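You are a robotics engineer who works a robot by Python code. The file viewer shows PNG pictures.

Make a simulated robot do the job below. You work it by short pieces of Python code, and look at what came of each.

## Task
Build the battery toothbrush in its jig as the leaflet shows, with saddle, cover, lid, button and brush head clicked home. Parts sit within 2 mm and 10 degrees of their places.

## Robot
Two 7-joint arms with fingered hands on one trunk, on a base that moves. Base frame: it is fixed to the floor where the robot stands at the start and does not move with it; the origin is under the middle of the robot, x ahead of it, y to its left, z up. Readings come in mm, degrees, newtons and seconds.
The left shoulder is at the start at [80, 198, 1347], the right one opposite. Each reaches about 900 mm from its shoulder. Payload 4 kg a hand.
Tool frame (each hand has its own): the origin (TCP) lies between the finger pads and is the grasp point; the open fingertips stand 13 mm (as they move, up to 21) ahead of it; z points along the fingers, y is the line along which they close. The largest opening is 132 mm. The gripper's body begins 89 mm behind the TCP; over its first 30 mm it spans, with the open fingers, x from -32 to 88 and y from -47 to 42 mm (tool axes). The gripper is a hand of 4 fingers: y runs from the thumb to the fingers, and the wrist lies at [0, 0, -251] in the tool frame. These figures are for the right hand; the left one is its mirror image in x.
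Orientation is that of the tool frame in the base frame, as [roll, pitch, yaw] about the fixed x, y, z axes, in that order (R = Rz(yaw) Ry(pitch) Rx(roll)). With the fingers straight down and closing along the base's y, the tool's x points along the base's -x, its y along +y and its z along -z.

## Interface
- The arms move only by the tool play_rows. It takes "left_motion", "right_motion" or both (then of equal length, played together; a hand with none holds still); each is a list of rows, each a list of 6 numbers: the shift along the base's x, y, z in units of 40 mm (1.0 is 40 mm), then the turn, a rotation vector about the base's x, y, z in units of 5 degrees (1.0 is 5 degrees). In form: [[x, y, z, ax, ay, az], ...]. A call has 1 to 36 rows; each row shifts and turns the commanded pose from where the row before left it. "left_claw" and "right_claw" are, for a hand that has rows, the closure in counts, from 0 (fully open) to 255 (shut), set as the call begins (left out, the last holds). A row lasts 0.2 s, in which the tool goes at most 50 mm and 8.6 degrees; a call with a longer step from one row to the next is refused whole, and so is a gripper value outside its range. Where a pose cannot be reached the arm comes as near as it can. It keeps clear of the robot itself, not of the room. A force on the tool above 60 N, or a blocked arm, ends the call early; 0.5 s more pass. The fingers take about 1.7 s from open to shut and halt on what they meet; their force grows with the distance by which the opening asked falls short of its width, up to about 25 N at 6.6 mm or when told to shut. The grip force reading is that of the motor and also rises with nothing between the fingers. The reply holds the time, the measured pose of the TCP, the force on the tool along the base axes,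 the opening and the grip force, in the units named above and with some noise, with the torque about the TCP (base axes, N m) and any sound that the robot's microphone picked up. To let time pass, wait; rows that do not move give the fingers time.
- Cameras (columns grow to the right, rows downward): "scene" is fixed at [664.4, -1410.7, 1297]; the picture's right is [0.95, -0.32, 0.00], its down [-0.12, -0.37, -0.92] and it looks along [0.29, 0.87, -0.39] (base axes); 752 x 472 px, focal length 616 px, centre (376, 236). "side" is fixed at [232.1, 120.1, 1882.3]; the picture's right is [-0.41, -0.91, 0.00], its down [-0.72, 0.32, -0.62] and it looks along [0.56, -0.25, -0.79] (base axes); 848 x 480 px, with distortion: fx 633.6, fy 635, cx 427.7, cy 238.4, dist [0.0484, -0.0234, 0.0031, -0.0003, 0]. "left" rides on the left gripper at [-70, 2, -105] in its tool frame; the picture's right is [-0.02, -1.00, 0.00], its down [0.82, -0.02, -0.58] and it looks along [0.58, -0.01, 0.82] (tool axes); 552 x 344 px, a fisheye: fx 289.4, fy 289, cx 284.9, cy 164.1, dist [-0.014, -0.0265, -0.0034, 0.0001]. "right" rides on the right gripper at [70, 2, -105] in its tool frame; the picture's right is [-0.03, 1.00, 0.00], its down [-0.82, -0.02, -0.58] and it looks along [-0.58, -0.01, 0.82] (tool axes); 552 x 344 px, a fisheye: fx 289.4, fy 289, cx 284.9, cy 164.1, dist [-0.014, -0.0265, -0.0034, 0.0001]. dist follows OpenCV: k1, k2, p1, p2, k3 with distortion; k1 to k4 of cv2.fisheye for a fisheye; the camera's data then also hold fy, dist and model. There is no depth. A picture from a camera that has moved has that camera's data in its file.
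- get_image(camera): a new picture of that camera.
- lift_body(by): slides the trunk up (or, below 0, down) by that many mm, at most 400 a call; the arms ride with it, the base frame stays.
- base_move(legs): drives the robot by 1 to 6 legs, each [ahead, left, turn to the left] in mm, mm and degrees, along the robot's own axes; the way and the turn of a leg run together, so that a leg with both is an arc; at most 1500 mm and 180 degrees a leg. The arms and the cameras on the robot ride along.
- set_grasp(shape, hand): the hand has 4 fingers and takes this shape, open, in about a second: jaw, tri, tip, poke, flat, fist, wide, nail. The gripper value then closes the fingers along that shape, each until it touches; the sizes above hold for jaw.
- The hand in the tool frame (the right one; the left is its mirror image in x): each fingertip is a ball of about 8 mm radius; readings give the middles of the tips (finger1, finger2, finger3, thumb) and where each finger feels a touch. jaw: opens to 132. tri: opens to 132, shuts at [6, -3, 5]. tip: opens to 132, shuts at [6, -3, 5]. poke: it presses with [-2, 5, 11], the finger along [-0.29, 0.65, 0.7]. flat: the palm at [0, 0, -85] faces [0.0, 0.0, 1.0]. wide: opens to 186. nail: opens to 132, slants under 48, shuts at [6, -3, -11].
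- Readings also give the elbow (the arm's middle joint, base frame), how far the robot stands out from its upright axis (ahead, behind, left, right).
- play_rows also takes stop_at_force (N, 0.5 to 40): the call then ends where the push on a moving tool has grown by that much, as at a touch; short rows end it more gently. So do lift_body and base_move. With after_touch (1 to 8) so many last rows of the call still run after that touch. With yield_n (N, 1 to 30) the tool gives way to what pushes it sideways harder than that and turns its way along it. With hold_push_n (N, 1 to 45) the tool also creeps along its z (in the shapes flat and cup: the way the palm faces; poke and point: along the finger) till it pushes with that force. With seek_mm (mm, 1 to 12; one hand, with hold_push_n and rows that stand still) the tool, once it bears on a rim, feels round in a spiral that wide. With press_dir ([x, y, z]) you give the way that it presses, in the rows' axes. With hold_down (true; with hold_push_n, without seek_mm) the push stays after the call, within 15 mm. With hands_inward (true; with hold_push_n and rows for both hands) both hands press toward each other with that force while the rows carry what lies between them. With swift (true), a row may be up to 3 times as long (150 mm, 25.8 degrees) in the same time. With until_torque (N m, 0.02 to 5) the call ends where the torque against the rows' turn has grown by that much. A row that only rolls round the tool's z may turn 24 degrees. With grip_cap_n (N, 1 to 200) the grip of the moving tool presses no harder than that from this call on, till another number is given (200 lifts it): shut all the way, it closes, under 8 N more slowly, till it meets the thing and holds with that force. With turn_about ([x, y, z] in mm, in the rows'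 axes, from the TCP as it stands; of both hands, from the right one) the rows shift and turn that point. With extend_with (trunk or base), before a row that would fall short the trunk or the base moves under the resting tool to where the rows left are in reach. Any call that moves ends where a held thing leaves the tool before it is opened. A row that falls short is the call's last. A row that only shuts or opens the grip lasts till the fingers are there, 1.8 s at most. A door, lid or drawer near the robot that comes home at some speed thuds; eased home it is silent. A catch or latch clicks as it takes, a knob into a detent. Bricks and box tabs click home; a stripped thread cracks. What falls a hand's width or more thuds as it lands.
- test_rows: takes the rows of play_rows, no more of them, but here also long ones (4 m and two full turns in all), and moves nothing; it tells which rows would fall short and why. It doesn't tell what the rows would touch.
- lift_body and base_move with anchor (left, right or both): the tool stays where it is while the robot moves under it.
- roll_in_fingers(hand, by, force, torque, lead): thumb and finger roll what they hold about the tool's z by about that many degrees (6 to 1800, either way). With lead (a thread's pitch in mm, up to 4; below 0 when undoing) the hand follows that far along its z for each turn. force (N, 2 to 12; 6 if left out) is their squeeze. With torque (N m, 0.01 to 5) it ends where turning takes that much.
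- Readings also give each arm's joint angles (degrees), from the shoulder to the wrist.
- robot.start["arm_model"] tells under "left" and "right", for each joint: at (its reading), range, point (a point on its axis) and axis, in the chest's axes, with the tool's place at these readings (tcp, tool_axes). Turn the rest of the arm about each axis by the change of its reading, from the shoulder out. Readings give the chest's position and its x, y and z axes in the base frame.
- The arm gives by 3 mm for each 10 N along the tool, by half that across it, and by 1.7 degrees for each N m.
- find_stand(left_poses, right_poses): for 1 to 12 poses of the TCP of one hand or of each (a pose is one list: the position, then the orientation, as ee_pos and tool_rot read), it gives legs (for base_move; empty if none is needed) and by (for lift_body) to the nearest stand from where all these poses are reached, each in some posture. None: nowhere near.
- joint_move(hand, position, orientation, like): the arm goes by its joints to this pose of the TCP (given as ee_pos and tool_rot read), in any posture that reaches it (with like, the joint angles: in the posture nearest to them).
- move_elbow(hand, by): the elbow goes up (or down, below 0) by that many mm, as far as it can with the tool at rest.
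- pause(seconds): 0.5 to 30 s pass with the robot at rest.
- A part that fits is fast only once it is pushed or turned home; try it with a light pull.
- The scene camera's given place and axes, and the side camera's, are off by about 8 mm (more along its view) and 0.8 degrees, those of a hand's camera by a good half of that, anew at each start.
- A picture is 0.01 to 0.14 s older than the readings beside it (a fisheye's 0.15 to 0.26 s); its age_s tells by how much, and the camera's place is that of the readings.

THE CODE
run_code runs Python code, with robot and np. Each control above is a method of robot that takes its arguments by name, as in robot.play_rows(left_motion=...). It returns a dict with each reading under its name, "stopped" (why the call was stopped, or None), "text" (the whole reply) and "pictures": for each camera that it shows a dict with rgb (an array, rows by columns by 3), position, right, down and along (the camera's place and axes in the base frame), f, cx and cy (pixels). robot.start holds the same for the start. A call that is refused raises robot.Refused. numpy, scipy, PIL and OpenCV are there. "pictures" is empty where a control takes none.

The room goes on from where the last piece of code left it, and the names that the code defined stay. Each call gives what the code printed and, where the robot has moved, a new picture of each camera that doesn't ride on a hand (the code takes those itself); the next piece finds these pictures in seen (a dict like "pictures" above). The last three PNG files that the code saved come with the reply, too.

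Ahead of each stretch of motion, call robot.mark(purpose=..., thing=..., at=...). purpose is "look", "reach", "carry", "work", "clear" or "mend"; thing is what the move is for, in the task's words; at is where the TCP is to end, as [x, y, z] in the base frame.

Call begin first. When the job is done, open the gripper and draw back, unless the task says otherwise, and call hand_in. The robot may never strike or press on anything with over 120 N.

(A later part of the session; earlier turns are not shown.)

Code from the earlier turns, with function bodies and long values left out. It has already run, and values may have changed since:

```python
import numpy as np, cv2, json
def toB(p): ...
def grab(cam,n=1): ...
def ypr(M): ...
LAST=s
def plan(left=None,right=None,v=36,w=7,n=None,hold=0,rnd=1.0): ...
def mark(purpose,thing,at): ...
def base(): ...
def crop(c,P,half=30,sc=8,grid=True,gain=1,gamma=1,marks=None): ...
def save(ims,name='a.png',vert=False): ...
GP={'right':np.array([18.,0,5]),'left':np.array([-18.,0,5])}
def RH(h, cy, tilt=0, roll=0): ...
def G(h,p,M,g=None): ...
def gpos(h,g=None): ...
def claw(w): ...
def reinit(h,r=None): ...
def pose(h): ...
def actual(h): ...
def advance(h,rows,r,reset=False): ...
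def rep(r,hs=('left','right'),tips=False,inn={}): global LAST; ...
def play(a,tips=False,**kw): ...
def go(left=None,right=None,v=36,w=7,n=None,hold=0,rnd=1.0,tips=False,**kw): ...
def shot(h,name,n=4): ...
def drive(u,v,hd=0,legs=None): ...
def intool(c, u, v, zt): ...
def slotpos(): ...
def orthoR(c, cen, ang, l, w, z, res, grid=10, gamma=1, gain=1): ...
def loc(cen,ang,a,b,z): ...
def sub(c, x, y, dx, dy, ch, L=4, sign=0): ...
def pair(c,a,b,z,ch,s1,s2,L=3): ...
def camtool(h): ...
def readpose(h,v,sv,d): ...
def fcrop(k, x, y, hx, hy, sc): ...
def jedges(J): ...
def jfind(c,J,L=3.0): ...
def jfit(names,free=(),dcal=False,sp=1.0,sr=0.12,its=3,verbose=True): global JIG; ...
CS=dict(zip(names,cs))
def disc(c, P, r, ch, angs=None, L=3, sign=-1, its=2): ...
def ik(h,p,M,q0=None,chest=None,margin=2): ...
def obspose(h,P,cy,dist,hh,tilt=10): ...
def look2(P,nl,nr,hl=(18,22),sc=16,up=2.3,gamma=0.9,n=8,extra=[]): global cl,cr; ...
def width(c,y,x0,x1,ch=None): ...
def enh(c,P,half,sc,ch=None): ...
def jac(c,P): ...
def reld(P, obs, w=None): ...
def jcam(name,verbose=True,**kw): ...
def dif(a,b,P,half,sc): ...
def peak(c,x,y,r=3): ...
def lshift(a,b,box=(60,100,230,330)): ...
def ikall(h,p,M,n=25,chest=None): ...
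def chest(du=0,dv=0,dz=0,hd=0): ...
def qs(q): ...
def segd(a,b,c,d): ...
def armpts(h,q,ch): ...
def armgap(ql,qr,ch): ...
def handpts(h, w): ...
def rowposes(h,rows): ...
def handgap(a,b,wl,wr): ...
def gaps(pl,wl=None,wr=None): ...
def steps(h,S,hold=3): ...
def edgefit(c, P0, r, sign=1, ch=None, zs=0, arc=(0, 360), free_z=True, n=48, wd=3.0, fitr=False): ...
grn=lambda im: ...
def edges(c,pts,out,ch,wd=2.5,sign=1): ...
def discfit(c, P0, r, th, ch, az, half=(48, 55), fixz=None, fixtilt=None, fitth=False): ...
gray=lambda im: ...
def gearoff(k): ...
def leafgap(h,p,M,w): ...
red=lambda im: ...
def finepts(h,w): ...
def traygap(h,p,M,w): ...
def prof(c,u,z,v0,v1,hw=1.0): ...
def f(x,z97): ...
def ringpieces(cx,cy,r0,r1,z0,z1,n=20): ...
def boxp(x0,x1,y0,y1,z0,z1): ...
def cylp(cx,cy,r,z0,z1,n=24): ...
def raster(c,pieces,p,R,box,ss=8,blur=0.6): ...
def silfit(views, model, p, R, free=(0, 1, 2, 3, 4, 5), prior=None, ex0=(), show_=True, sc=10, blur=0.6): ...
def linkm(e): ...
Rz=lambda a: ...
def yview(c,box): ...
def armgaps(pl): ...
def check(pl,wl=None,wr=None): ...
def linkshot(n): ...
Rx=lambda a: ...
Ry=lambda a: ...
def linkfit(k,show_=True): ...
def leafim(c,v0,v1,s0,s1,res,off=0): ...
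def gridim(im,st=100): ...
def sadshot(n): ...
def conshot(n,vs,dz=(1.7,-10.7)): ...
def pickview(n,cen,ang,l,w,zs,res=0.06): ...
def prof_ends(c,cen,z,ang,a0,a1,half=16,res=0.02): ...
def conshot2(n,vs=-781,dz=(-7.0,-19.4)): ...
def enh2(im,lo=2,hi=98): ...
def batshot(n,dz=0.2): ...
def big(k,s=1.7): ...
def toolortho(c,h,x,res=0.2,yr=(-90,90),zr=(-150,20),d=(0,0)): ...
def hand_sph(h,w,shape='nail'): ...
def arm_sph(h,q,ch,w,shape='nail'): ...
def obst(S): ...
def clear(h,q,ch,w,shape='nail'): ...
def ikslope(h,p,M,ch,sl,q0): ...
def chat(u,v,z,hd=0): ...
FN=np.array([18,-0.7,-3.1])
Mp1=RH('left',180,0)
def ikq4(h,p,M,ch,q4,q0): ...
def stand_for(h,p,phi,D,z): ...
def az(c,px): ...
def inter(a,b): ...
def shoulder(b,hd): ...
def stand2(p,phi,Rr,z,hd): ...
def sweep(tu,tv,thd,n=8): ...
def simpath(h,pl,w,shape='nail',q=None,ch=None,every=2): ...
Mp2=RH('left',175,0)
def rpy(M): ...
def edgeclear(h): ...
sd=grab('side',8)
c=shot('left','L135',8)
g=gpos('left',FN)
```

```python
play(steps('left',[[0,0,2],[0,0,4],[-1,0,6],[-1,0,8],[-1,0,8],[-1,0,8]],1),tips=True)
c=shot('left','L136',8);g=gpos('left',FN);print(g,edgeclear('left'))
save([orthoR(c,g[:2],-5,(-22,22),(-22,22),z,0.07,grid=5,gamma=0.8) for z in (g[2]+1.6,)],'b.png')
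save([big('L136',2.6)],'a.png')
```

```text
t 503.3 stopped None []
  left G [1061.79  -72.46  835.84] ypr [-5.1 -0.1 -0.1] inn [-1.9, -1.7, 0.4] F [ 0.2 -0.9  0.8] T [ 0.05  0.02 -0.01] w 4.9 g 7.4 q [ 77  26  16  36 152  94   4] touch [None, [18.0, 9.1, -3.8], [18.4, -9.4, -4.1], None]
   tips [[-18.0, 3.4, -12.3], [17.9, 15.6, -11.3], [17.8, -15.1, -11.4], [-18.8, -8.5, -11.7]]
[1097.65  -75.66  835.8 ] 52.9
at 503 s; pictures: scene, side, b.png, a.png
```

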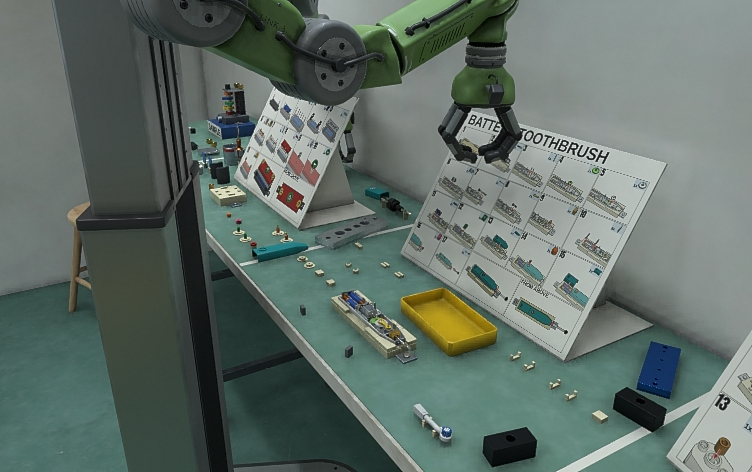

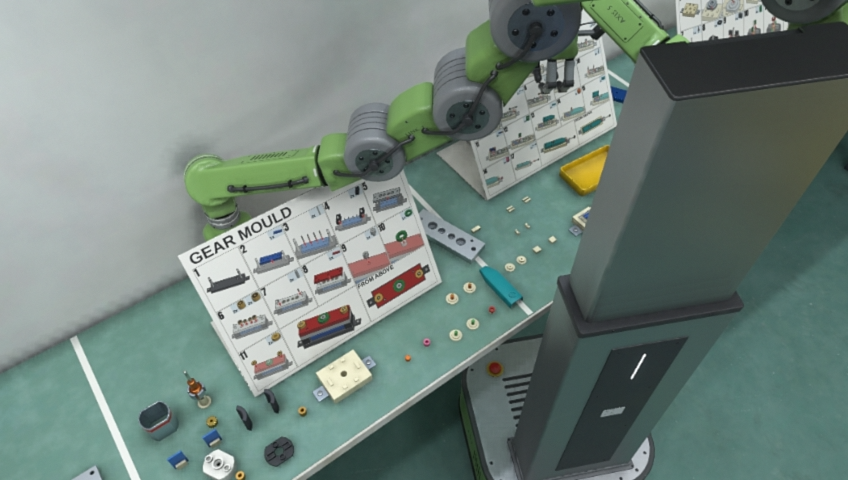

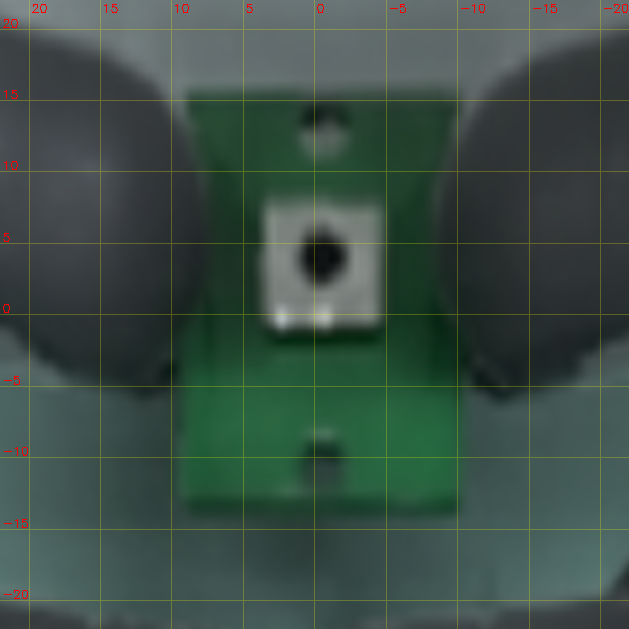

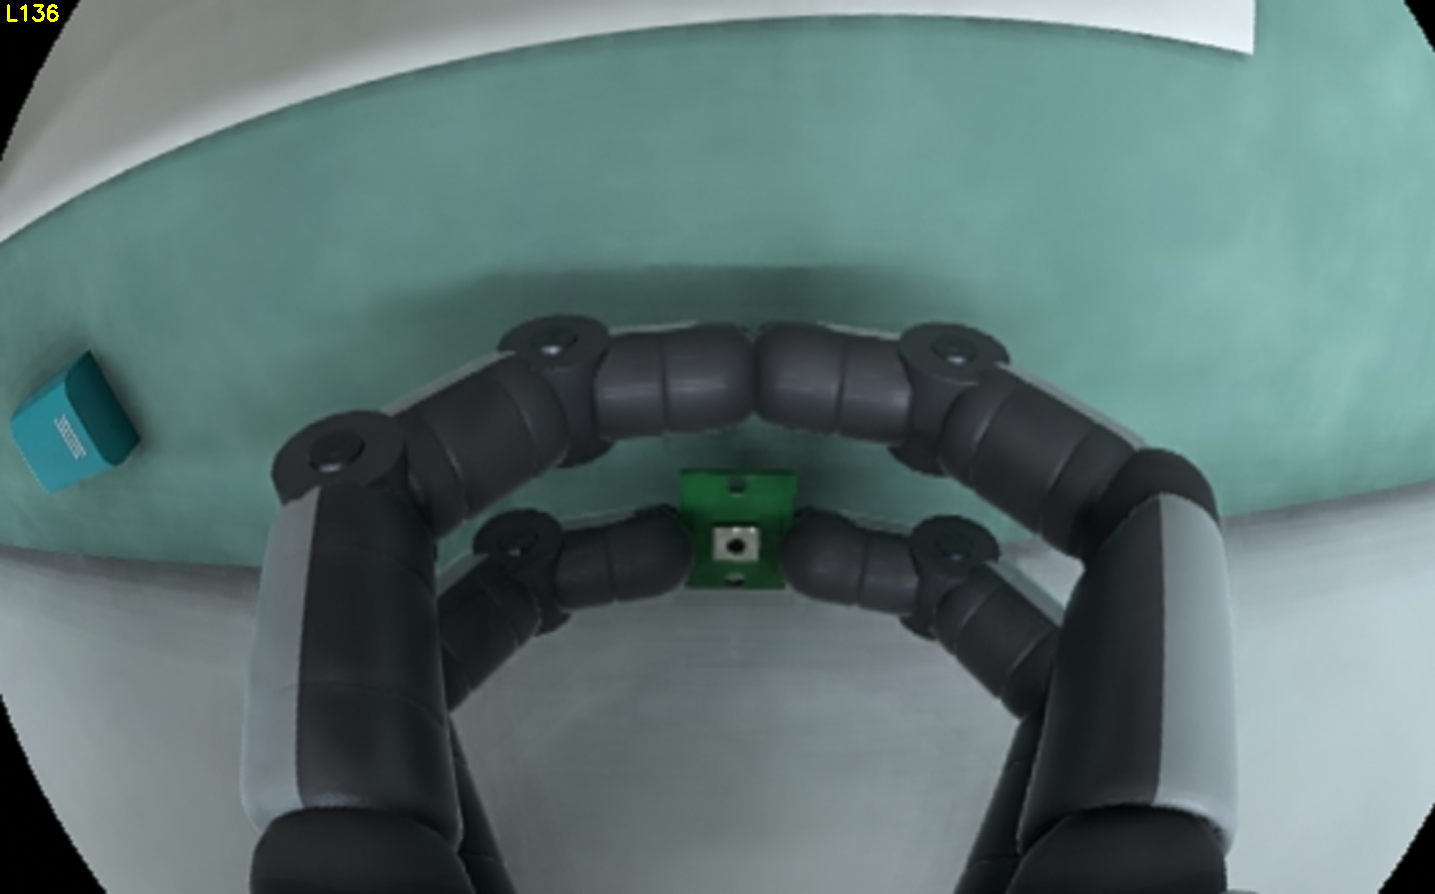

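```python
pl=plan(left=[(np.array([1078,-76,895.]),Mp2),(np.array([1076,-150,908.]),RH('left',178,0)),(np.array([1076,-400,908.]),Mp1),(np.array([1066,-470,908.]),Mp1),(np.array([1032,-505,908.]),RH('left',172,0))],v=30,hold=1)
q=simpath('left',pl,25,every=3);print(robot.test_rows(**pl)['text'][:100])
```

```text
0 [1079.  -75.  840.]   77   26   17   37  151   96    3 0.0 {'arm_gm': 17, 'arm_tb': 309, 'arm_wall': 14, 'h_gm': 60, 'h_gus': 13, 'h_wall': 22, 'zmin': 1044}
3 [1077. -103.  899.]   75   12   33   49  142  114   -2 0.0 {'arm_gm': 31, 'arm_tb': 291, 'arm_wall': 17, 'h_gm': 29, 'h_gus': 38, 'h_wall': 25, 'zmin': 1084}
6 [1076. -191.  908.]   68   -6   42   63  137  123    3 0.0 {'arm_gm': 31, 'arm_tb': 261, 'arm_wall': 18, 'h_gm': 24, 'h_gus': 93, 'h_wall': 26, 'zmin': 1072}
9 [1076. -281.  908.]   57  -18   45   74  135  126   12 0.0 {'arm_gm': 35, 'arm_tb': 234, 'arm_wall': 18, 'h_gm': 24, 'h_gus': 30, 'h_wall': 26, 'zmin': 1064}
12 [1076. -370.  908.]   44  -25   45   82  134  128   25 0.0 {'arm_gm': 38, 'arm_tb': 202, 'arm_wall': 18, 'h_gm': 24, 'h_gus': 50, 'h_wall': 26, 'zmin': 1061}
15 [1065. -458.  908.]   29  -30   43   89  134  128   40 0.0 {'arm_gm': 67, 'arm_tb': 130, 'arm_wall': 29, 'h_gm': 55, 'h_gus': 105, 'h_wall': 37, 'zmin': 1060}
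18 [1032. -505.  908.]   19  -36   43   95  134  128   43 0.0 {'arm_gm': 96, 'arm_tb': 105, 'arm_wall': 62, 'h_gm': 34, 'h_gus': 135, 'h_wall': 70, 'zmin': 1061}
19 [1032. -505.  908.]   19  -36   43   95  134  128   43 0.0 {'arm_gm': 96, 'arm_tb': 105, 'arm_wall': 62, 'h_gm': 34, 'h_gus': 135, 'h_wall': 70, 'zmin': 1061}
every row is in reach
left fingertips at the last pose, as now bent (base frame): [[1098.0, -284.0,
at 503 s; pictures: scene, side
```

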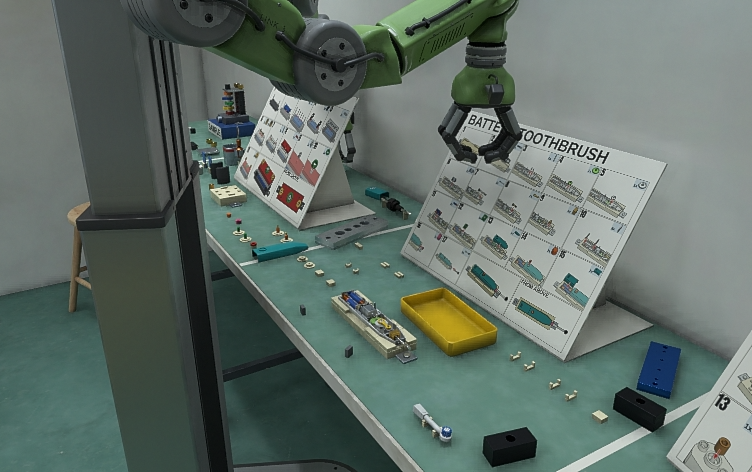

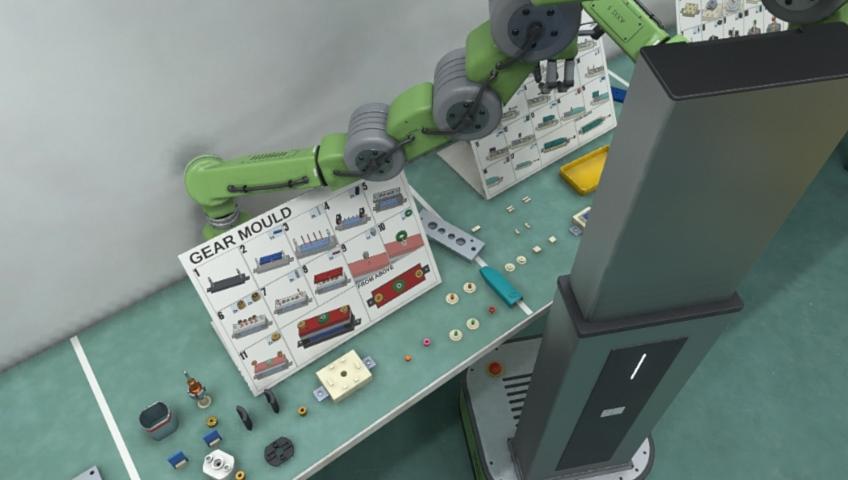

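```python
play(pl,tips=True)
b0=base()[0];h0=base()[1]
HM=(445,-765)
sweep(HM[0],HM[1],0)
ch=chat(HM[0],HM[1],1428,-h0)
for nm,h,p,M,q0 in (('pcb','left',(746,-797,836),Mp1,[-45,-30,40,80,140,120,110]),('cover pick','left',(756,-486,813),Mp1,[15,-30,40,80,140,120,50]),('cover place','left',(765,-830,835),RH('left',90),[-45,-30,40,80,140,120,10]),('button','left',(740,-234,805),Mp1,[55,-30,40,80,140,120,10]),('head','right',(710,-1040,815),RH('right',270),[25,-30,40,80,140,120,-50]),('head place','right',(765,-930,825),RH('right',270),[-5,-30,40,80,140,120,-30])):
    q,e=ik(h,np.array(p,float),M,q0,ch);P=armpts(h,q,ch);print(nm,qs(q),round(e,1),P[2].round(),P[3].round())
```

```text
t 508.3 stopped None []
  left G [1013.66 -502.33  910.9 ] ypr [-8.   0.1 -0.2] inn [-0.7, -0.6, -0.2] F [0.9 0.3 0.4] T [-0.02  0.02 -0.01] w 4.9 g 7.0 q [ 19 -35  42  96 135 128  42] touch [None, [18.1, 10.1, -4.3], [17.8, -10.3, -3.8], None]
   tips [[-18.0, 3.4, -12.3], [17.9, 15.6, -11.3], [17.8, -15.1, -11.4], [-18.8, -8.5, -11.7]]
[ 615. -623.] [(array([1032., -504.,  911.]), 35, 63, 1063), (array([ 978., -775., 1028.]), 45, 100, 1141)]
[ 587. -638.] [(array([ 996., -494.,  911.]), 50, 100, 1063), (array([ 959., -768., 1028.]), 62, 118, 1141)]
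[ 560. -656.] [(array([ 959., -486.,  911.]), 36, 136, 1063), (array([ 939., -762., 1028.]), 79, 138, 1141)]
[ 534. -675.] [(array([ 922., -480.,  911.]), 28, 174, 1063), (array([ 919., -757., 1028.]), 96, 158, 1141)]
[ 510. -695.] [(array([ 885., -477.,  911.]), 27, 211, 1063), (array([ 899., -753., 1028.]), 114, 178, 1141)]
[ 487. -717.] [(array([ 847., -476.,  911.]), 46, 249, 1063), (array([ 879., -751., 1028.]), 133, 199, 1141)]
[ 465. -740.] [(array([ 809., -477.,  911.]), 75, 286, 1063), (array([ 858., -750., 1028.]), 151, 220, 1141)]
[ 445. -765.] [(array([ 772., -481.,  911.]), 107, 324, 1063), (array([ 838., -750., 1028.]), 169, 242, 1141)]
pcb  -46  -22   38   75  144  110  100 0.0 [ 478. -521. 1273.] [ 533. -578. 1120.]
cover pick   19  -35   36   84  148  104   38 0.0 [ 432. -598. 1290.] [ 471. -585. 1123.]
cover place  -47  -14   35   70  144  110   12 0.0 [ 495. -537. 1265.] [ 558. -605. 1121.]
button   57   -2   28   59  149  101    2 0.0 [ 519. -573. 1260.] [ 576. -485. 1124.]
head   23  -42   35   91  149  102  -54 0.0 [ 419. -918. 1304.] [ 433. -925. 1133.]
head place   -7  -36   36   87  146  106  -26 0.0 [ 426. -974. 1291.] [ 464. -970. 1124.]
at 508 s; pictures: scene, side
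```

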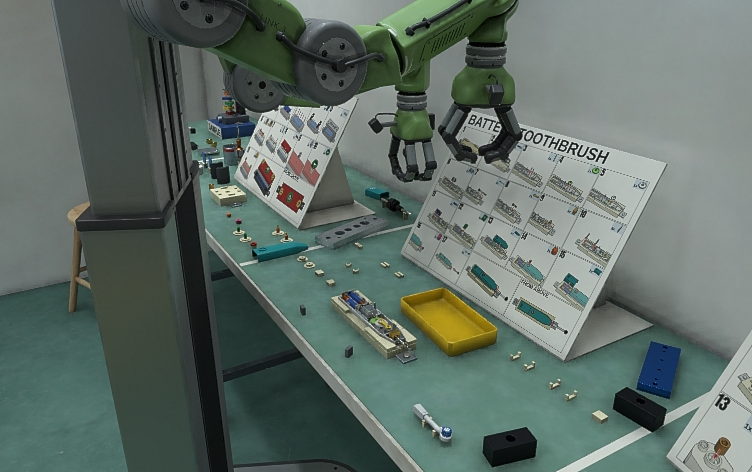

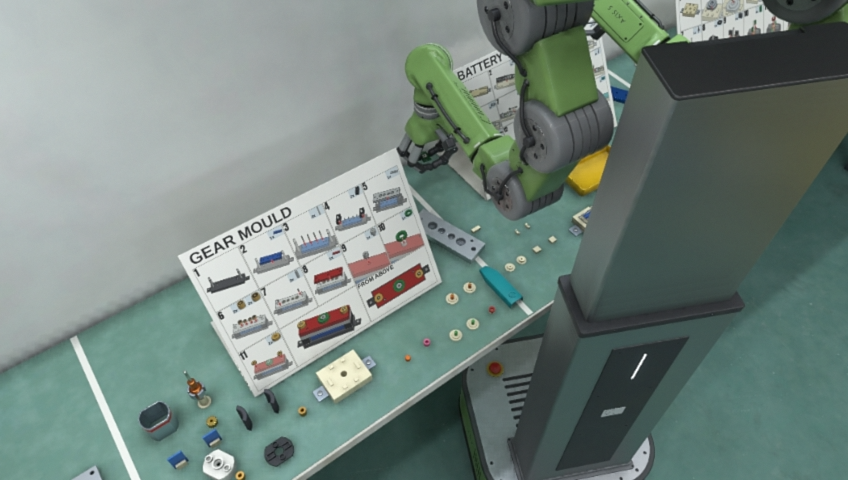

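```python
HM=(425,-770)
drive(HM[0],HM[1],0);b0=base()[0];h0=base()[1]
GP['left']=FN.copy()
MH=RH('right',270,0)
tgL=G('left',(763.4,-797.5,846),Mp1)
tgR=G('right',(712,-1045,890),MH)
pl=plan(left=[G('left',(768,-600,895),RH('left',190)),G('left',(764,-740,885),RH('left',182)),(tgL[0]+[0,2,16],Mp1),tgL],right=[G('right',(770,-930,985),MH),G('right',(715,-1040,900),MH),tgR],hold=3)
check(pl)
```

```text
t 510.3 stopped None []
t 511.2 stopped None []
  left G [ 737.   -486.6   911.01] ypr [16.7  0.1 -0.2] inn None F [-0.  -0.2 -0.3] T [ 0.01  0.01 -0.02] w 4.9 g 6.8 q [ 19 -36  42  96 135 128  42] touch [None, [17.8, 9.3, -4.3], [18.1, -9.9, -4.0], None]
  right G [ 820.07 -769.47 1028.85] ypr [-90.4  -0.1   2.5] inn None F [ 0.2 -0.1  0. ] T [-0.01 -0.02 -0.02] w 9.4 g 0.0 q [-32 -28  78  60 128 141 -21] touch None
base (array([ 424.78, -763.81, 1429.6 ]), np.float64(-0.20576909188512715))
15 rows; right hand would fall short: row 10 (row 10: the arm would meet the robot's body; short by 24.0 mm and 0.0 degrees; another posture of the arm reaches the last pose; with extend_with the robot looks for a place from which the rows are in reach)
 hands 128 arms (228, ' -44  -14   26   82  142  115   96', '  17  -58   65   82  145  108  -52')
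  left tray 54.1 leaf 126
  right tray 112.1 leaf 184
at 511 s; pictures: scene, side
```

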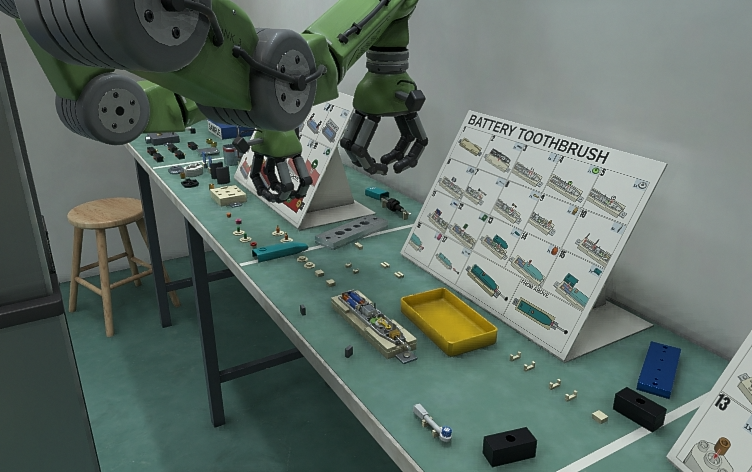

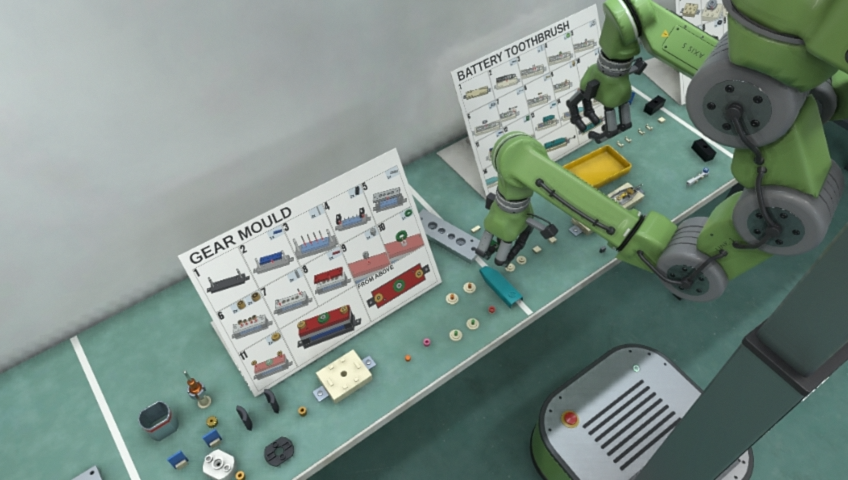

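```python
tgR=G('right',(775,-1040,905),MH)
pl=plan(left=[G('left',(768,-600,895),RH('left',190)),G('left',(764,-740,885),RH('left',182)),(tgL[0]+[0,2,16],Mp1),tgL],right=[G('right',(805,-930,985),MH),G('right',(778,-1035,915),MH),tgR],hold=3)
check(pl)
if 'every row' in robot.test_rows(**pl)['text']:
    play(pl,tips=True)
    def pcbshot(n):
        shot('left',n,8);c=jcam(n);p,M=c['tool'];g=p+M@FN;print(g,ypr(M),toB(c['position']))
        save([orthoR(c,(764.6,-797),0,(-20,20),(-17,17),z,0.05,grid=5,gamma=0.7) for z in (g[2]+1.6,835)],'a.png')
        save([big(n,2.6)],'b.png');return c
    c=pcbshot('L137')
```

```text
15 rows; every row is in reach
 hands 126 arms (219, ' -44  -14   26   82  142  115   96', '  12  -47   69   72  142  114  -50')
  left tray 54.1 leaf 126
  right tray 100.0 leaf 161
t 514.4 stopped stopped in row 11 (right hand): the arm was blocked (arm near the robot's body); the commanded pose is now the measured one ['stops so far: 1', "stopped in row 11 (right hand): the arm was blocked (arm near the robot's body); the commanded pose is now the measured one"]
  left G [ 762.5  -756.68  877.26] ypr [1.3 0.2 0.5] inn ([-0.9, 40.4, 31.2], 'reset') F [-0.3  0.4  0.1] T [-0.02  0.02  0.01] w 4.9 g 7.2 q [-39 -23  34  89 137 123  87] touch [None, [17.8, 9.6, -3.8], [17.5, -11.2, -4.8], None]
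   tips [[-18.0, 3.4, -12.3], [17.9, 15.6, -11.3], [17.8, -15.1, -11.4], [-18.8, -8.5, -11.7]]
  right G [  786.46 -1000.43   935.57] ypr [-89.8  -0.1   0.4] inn ([11.4, 39.6, 30.7], 'reset') F [0.6 0.4 0.3] T [-0.04 -0.02  0.  ] w 9.4 g 0.1 q [  4 -44  64  80 136 126 -49] touch None
   tips [[18.2, 12.5, -11.5], [-18.1, 13.5, -10.9], [-19.0, -12.5, -10.5], [17.9, -12.6, -10.6]]
L137 n 58 rms 0.23 dp [ 1.8  -1.54  0.86] dr [ 0.23 -0.1  -0.18]
[ 764.49 -758.11  878.3 ] [1.14 0.26 0.71] [ 671.52 -762.18  977.72]
at 514 s; pictures: scene, side, a.png, b.png
```

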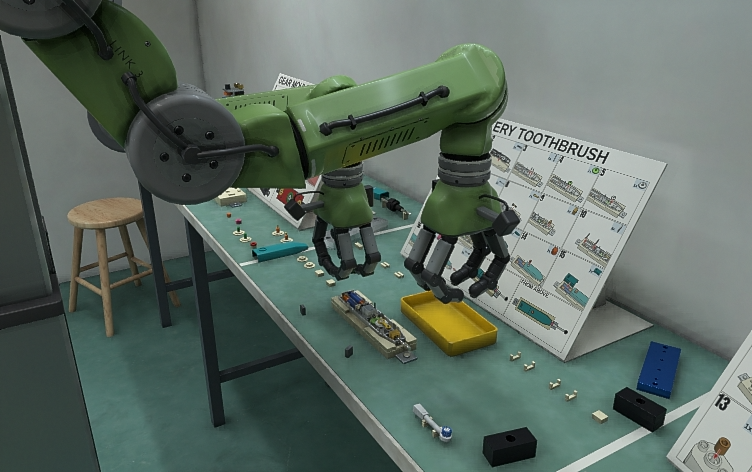

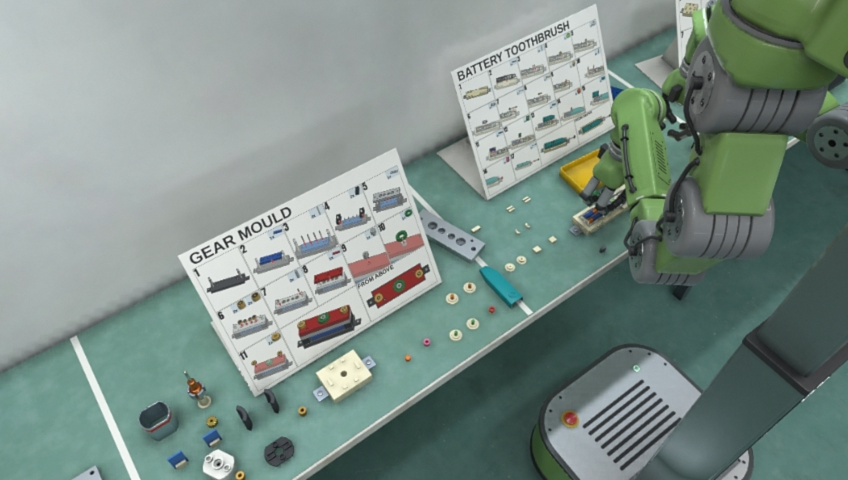

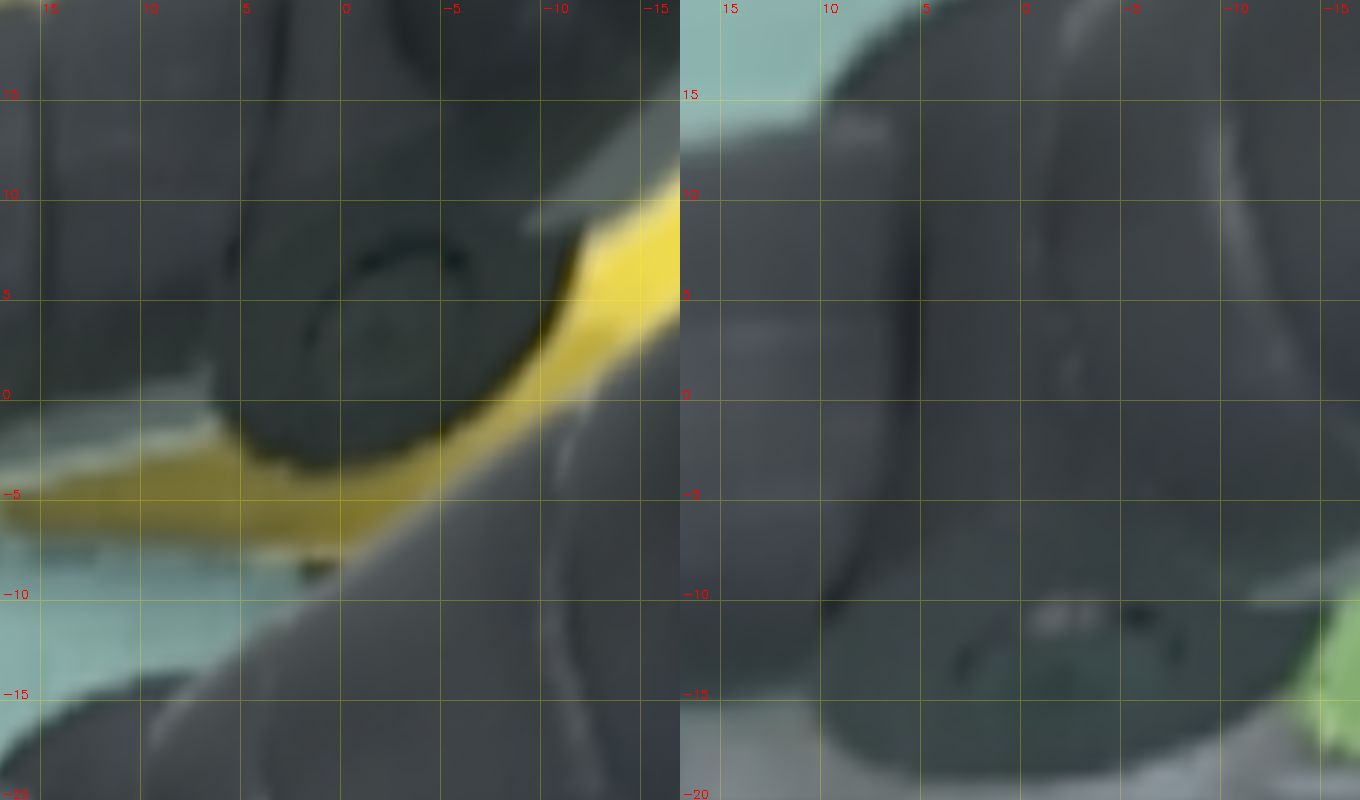

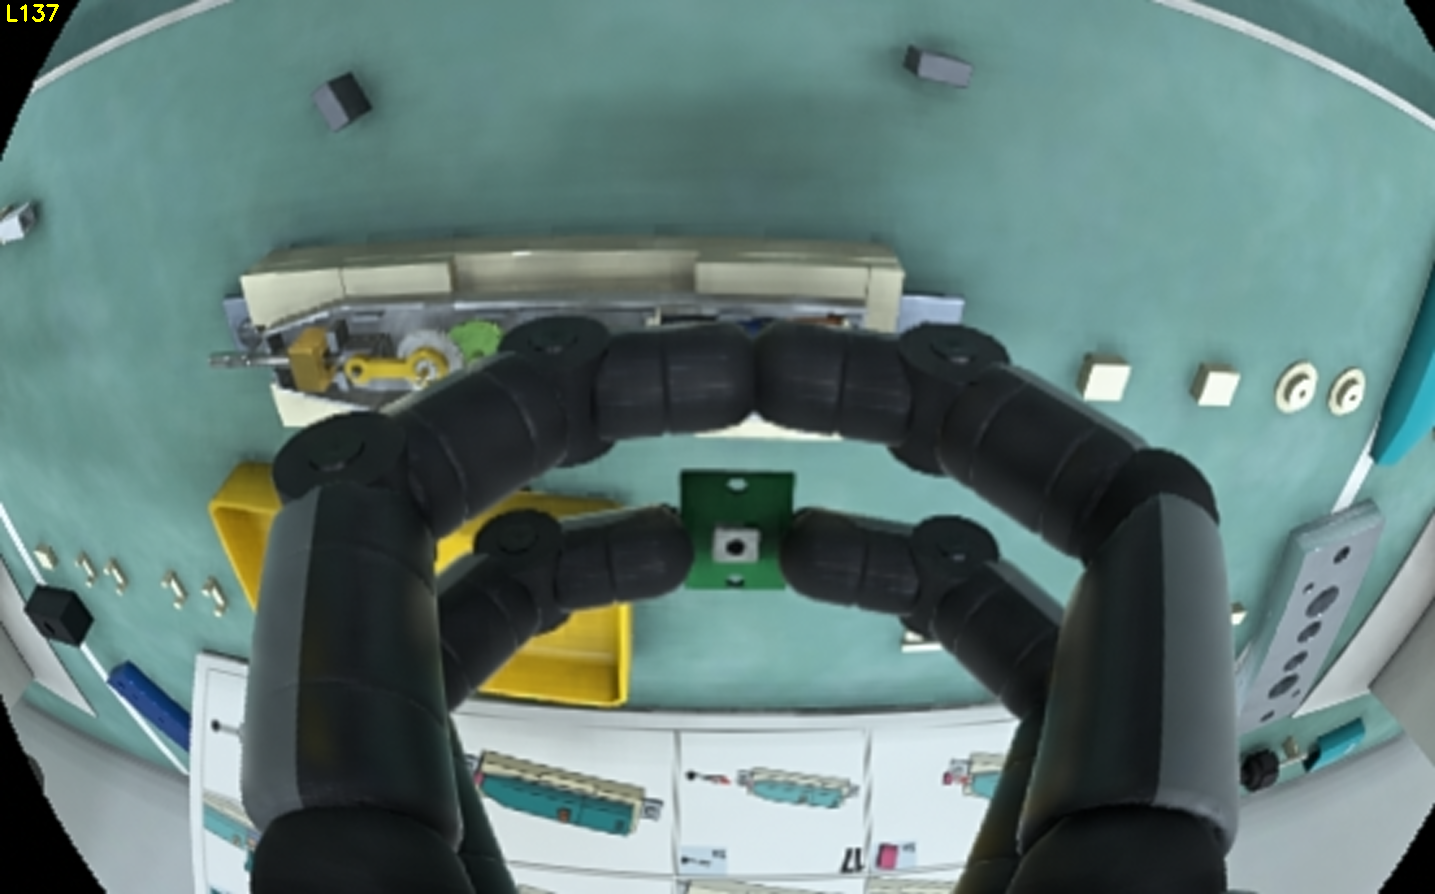

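```python
tgL=G('left',(762.2,-796.5,845),Mp1)
pl=plan(left=[(tgL[0]+[0,3,16],Mp1),tgL],right=[G('right',(822,-1015,935),MH)],v=16,hold=3)
check(pl);play(pl)
c=pcbshot('L138')
```

```text
9 rows; every row is in reach
 hands 115 arms (202, ' -44  -16   28   82  142  115   96', '   6  -36   64   73  135  126  -51')
  left tray 54.9 leaf 181
  right tray 109.9 leaf 135
t 516.9 stopped None ['stops so far: 1']
  left G [ 763.25 -795.7   845.59] ypr [-0.1  0.1  0.1] inn [1.9, 1.5, 1.0] F [-0.  -0.1 -0.3] T [0.02 0.02 0.02] w 4.9 g 6.4 q [-44 -16  28  82 141 115  95] touch [None, [17.6, 10.0, -3.8], [17.9, -10.6, -3.6], None]
  right G [  822.6  -1014.55   935.11] ypr [-89.9   0.1   0.1] inn [1.1, 0.8, 0.3] F [-0.2 -0.1 -0.1] T [0.02 0.01 0.05] w 9.4 g 0.0 q [  6 -36  64  73 136 126 -51] touch None
L138 n 44 rms 0.42 dp [ 0.53 -0.13  0.64] dr [ 0.09 -0.19 -0.39]
L138 n 39 rms 0.74 dp [ 0.61 -0.43  0.87] dr [ 0. -0. -0.]
[ 763.87 -796.13  846.46] [-0.08  0.08  0.1 ] [ 671.18 -797.17  946.21]
at 517 s; pictures: scene, side, a.png, b.png
```

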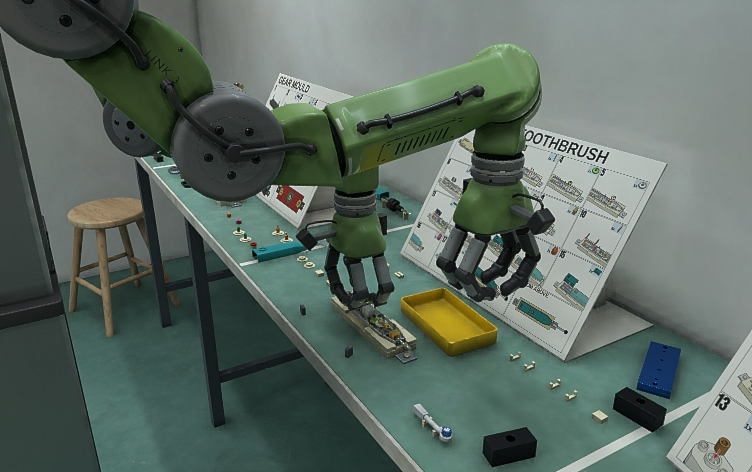

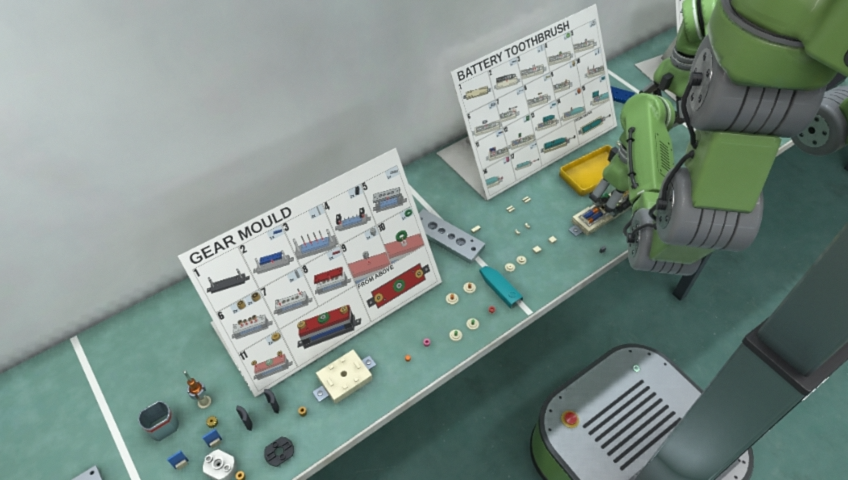

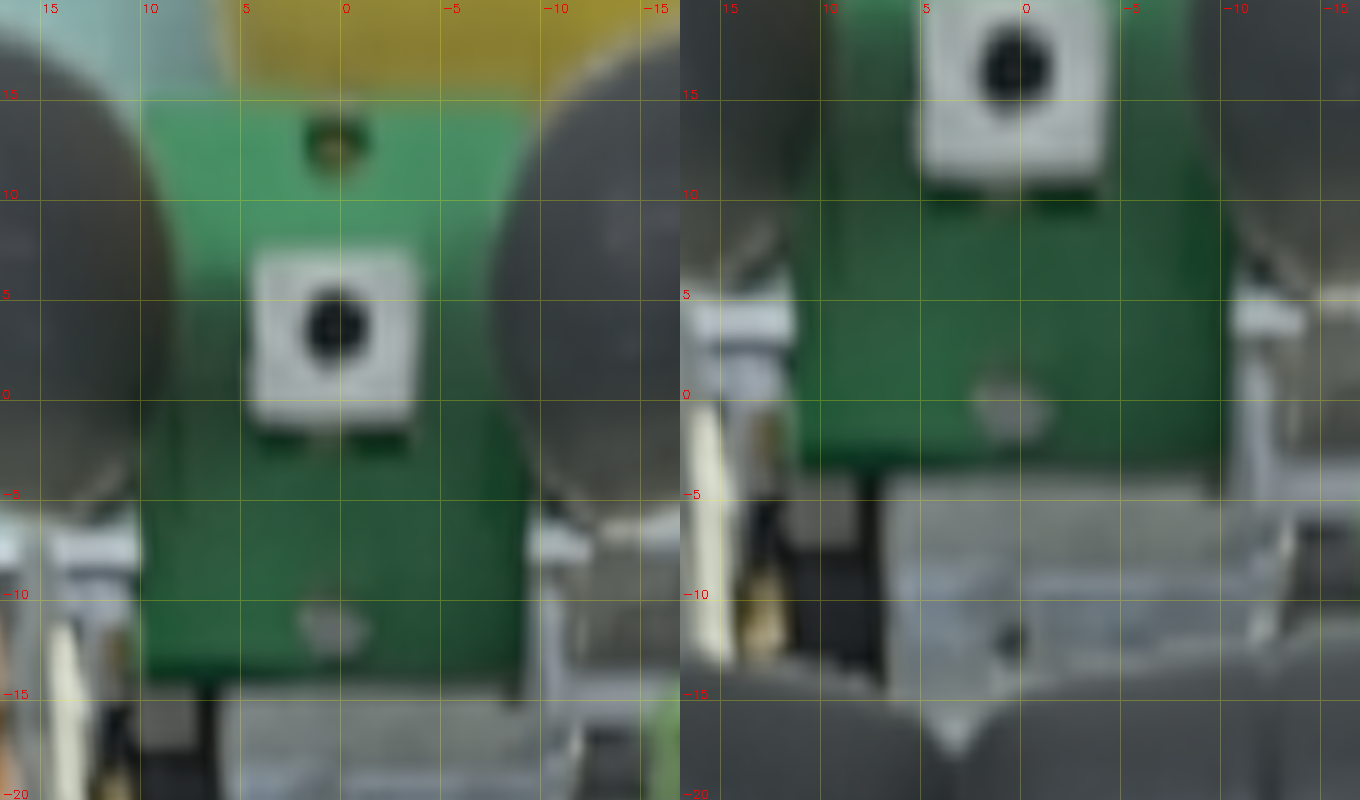

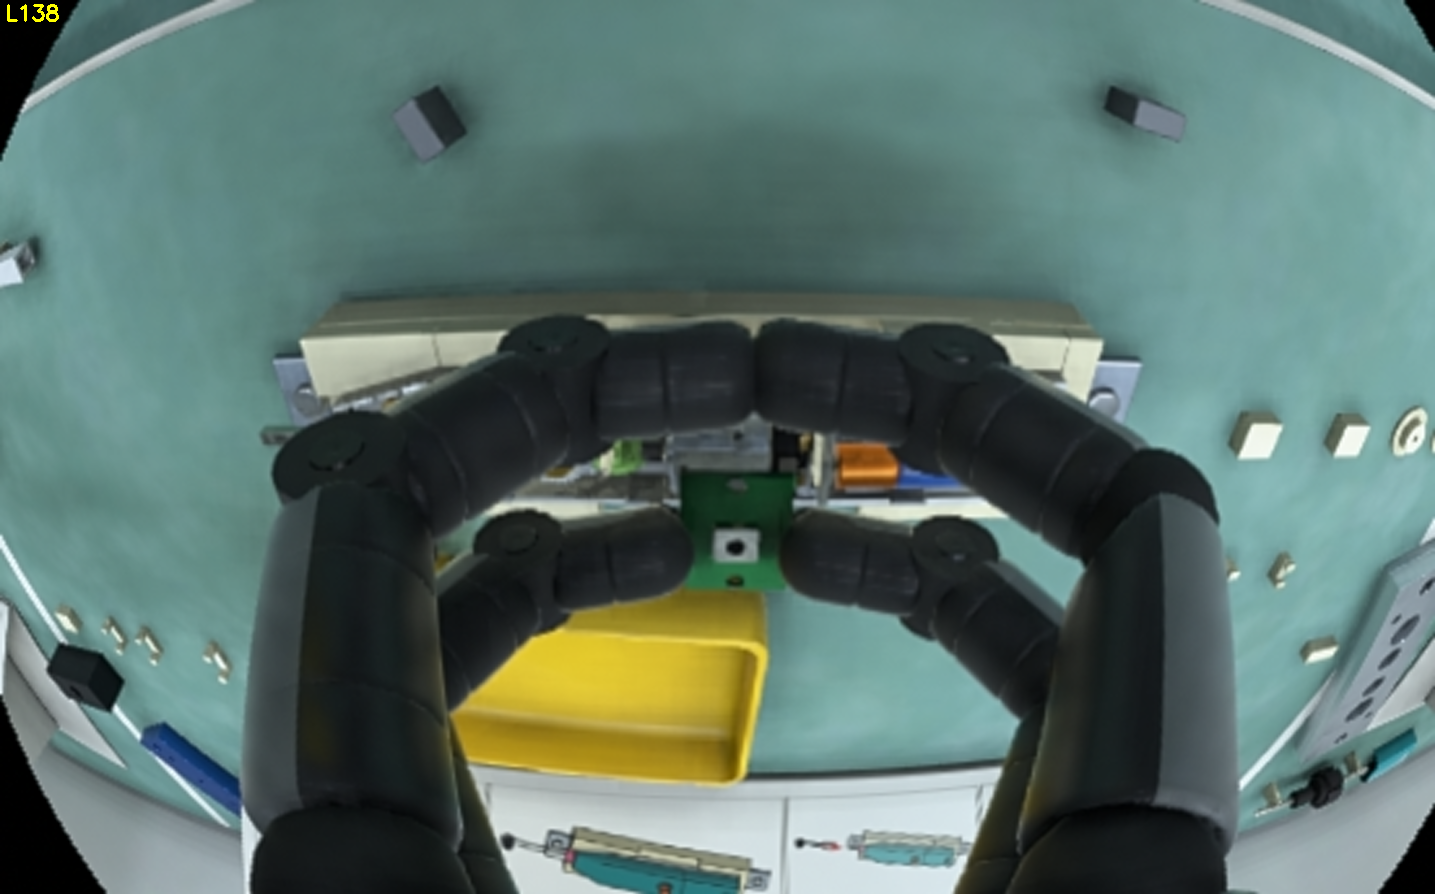

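```python
save([np.vstack([orthoR(CS[k],(764.6,-797),90,(-8,8),(-17,17),z,0.05,grid=2,gamma=0.7) for k in ('R122','R120','R113')]) for z in (835,)]+[np.vstack([orthoR(CS[k],(764.6,-797),90,(-8,8),(-17,17),z,0.05,grid=2,gamma=0.7) for k in ('L126','L125','L138')]) for z in (835,)],'a.png')
for k in ('R122','R120','R113','L126','L125','L138'): print(k,toB(CS[k]['position']))
```

```text
R122 [ 763.69 -828.36  946.74]
R120 [ 766.14 -810.98  920.97]
R113 [ 753.67 -809.26  914.56]
L126 [ 763.43 -688.62  935.14]
L125 [ 762.82 -700.87  908.99]
L138 [ 671.18 -797.17  946.21]
at 517 s; pictures: a.png
```

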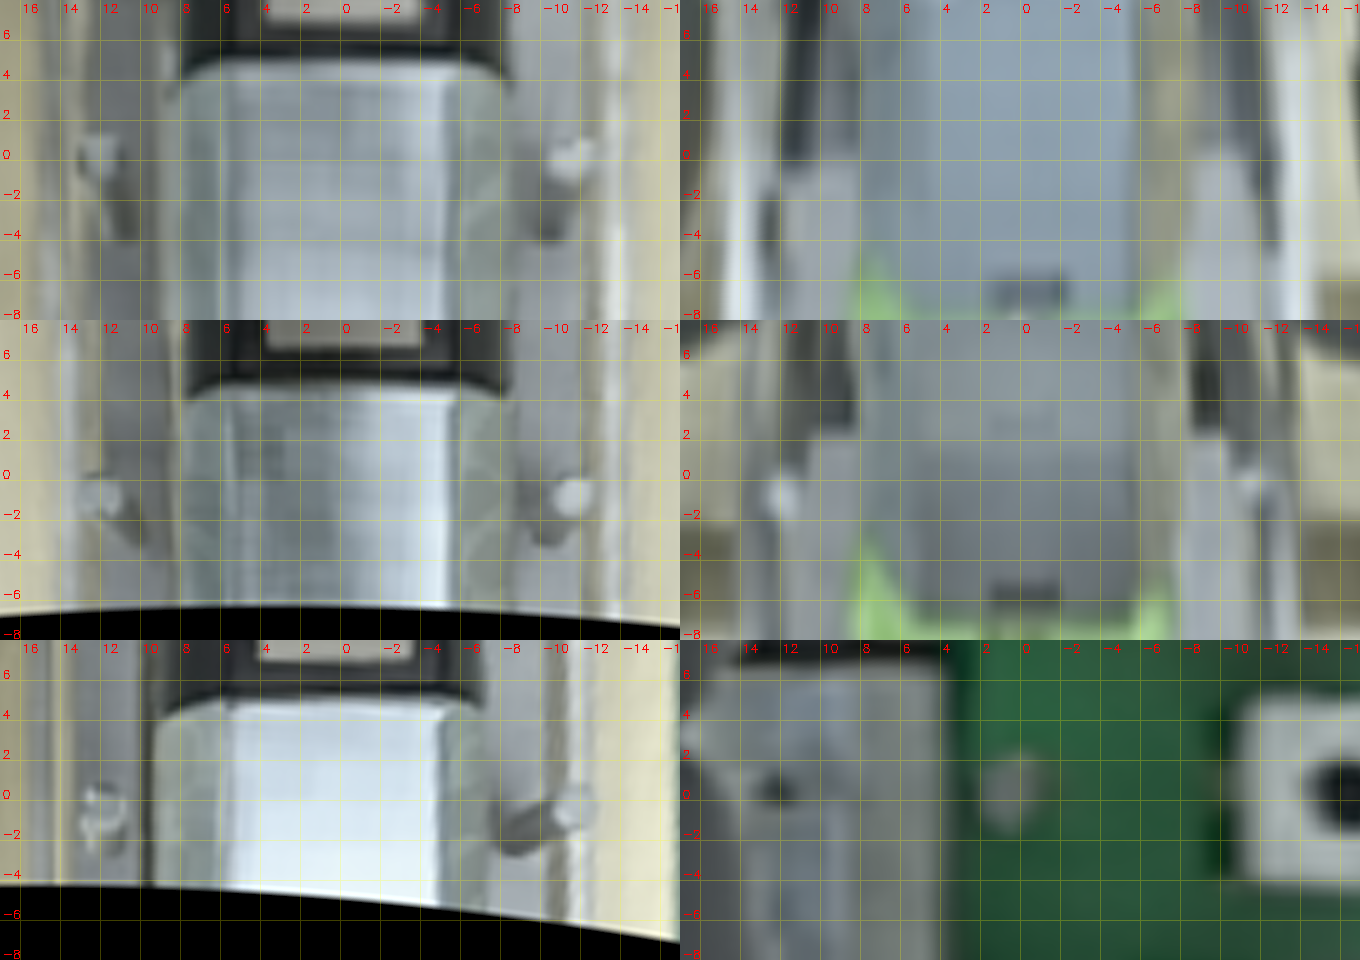

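```python
play(steps('left',[[-0.5,0.1,-2.5],[-0.4,0.1,-2.5],[0,0,-2.2],[0,0,-2.0]],3))
c=pcbshot('L139')
```

```text
t 518.4 stopped None ['stops so far: 1']
  left G [ 762.14 -795.57  836.63] ypr [-0.1  0.1  0.1] inn [-0.6, -0.2, 0.6] F [0.1 0.  0. ] T [-0.01 -0.01 -0.01] w 4.9 g 6.6 q [-44 -15  26  82 142 113  97] touch [None, [17.8, 9.4, -4.3], [18.0, -9.9, -3.3], None]
L139 n 28 rms 0.23 dp [0.68 0.41 1.35] dr [ 0.16 -0.04 -0.24]
[ 762.91 -795.28  838.06] [-0.35  0.17  0.3 ] [ 670.07 -796.22  937.67]
at 518 s; pictures: scene, side, a.png, b.png
```

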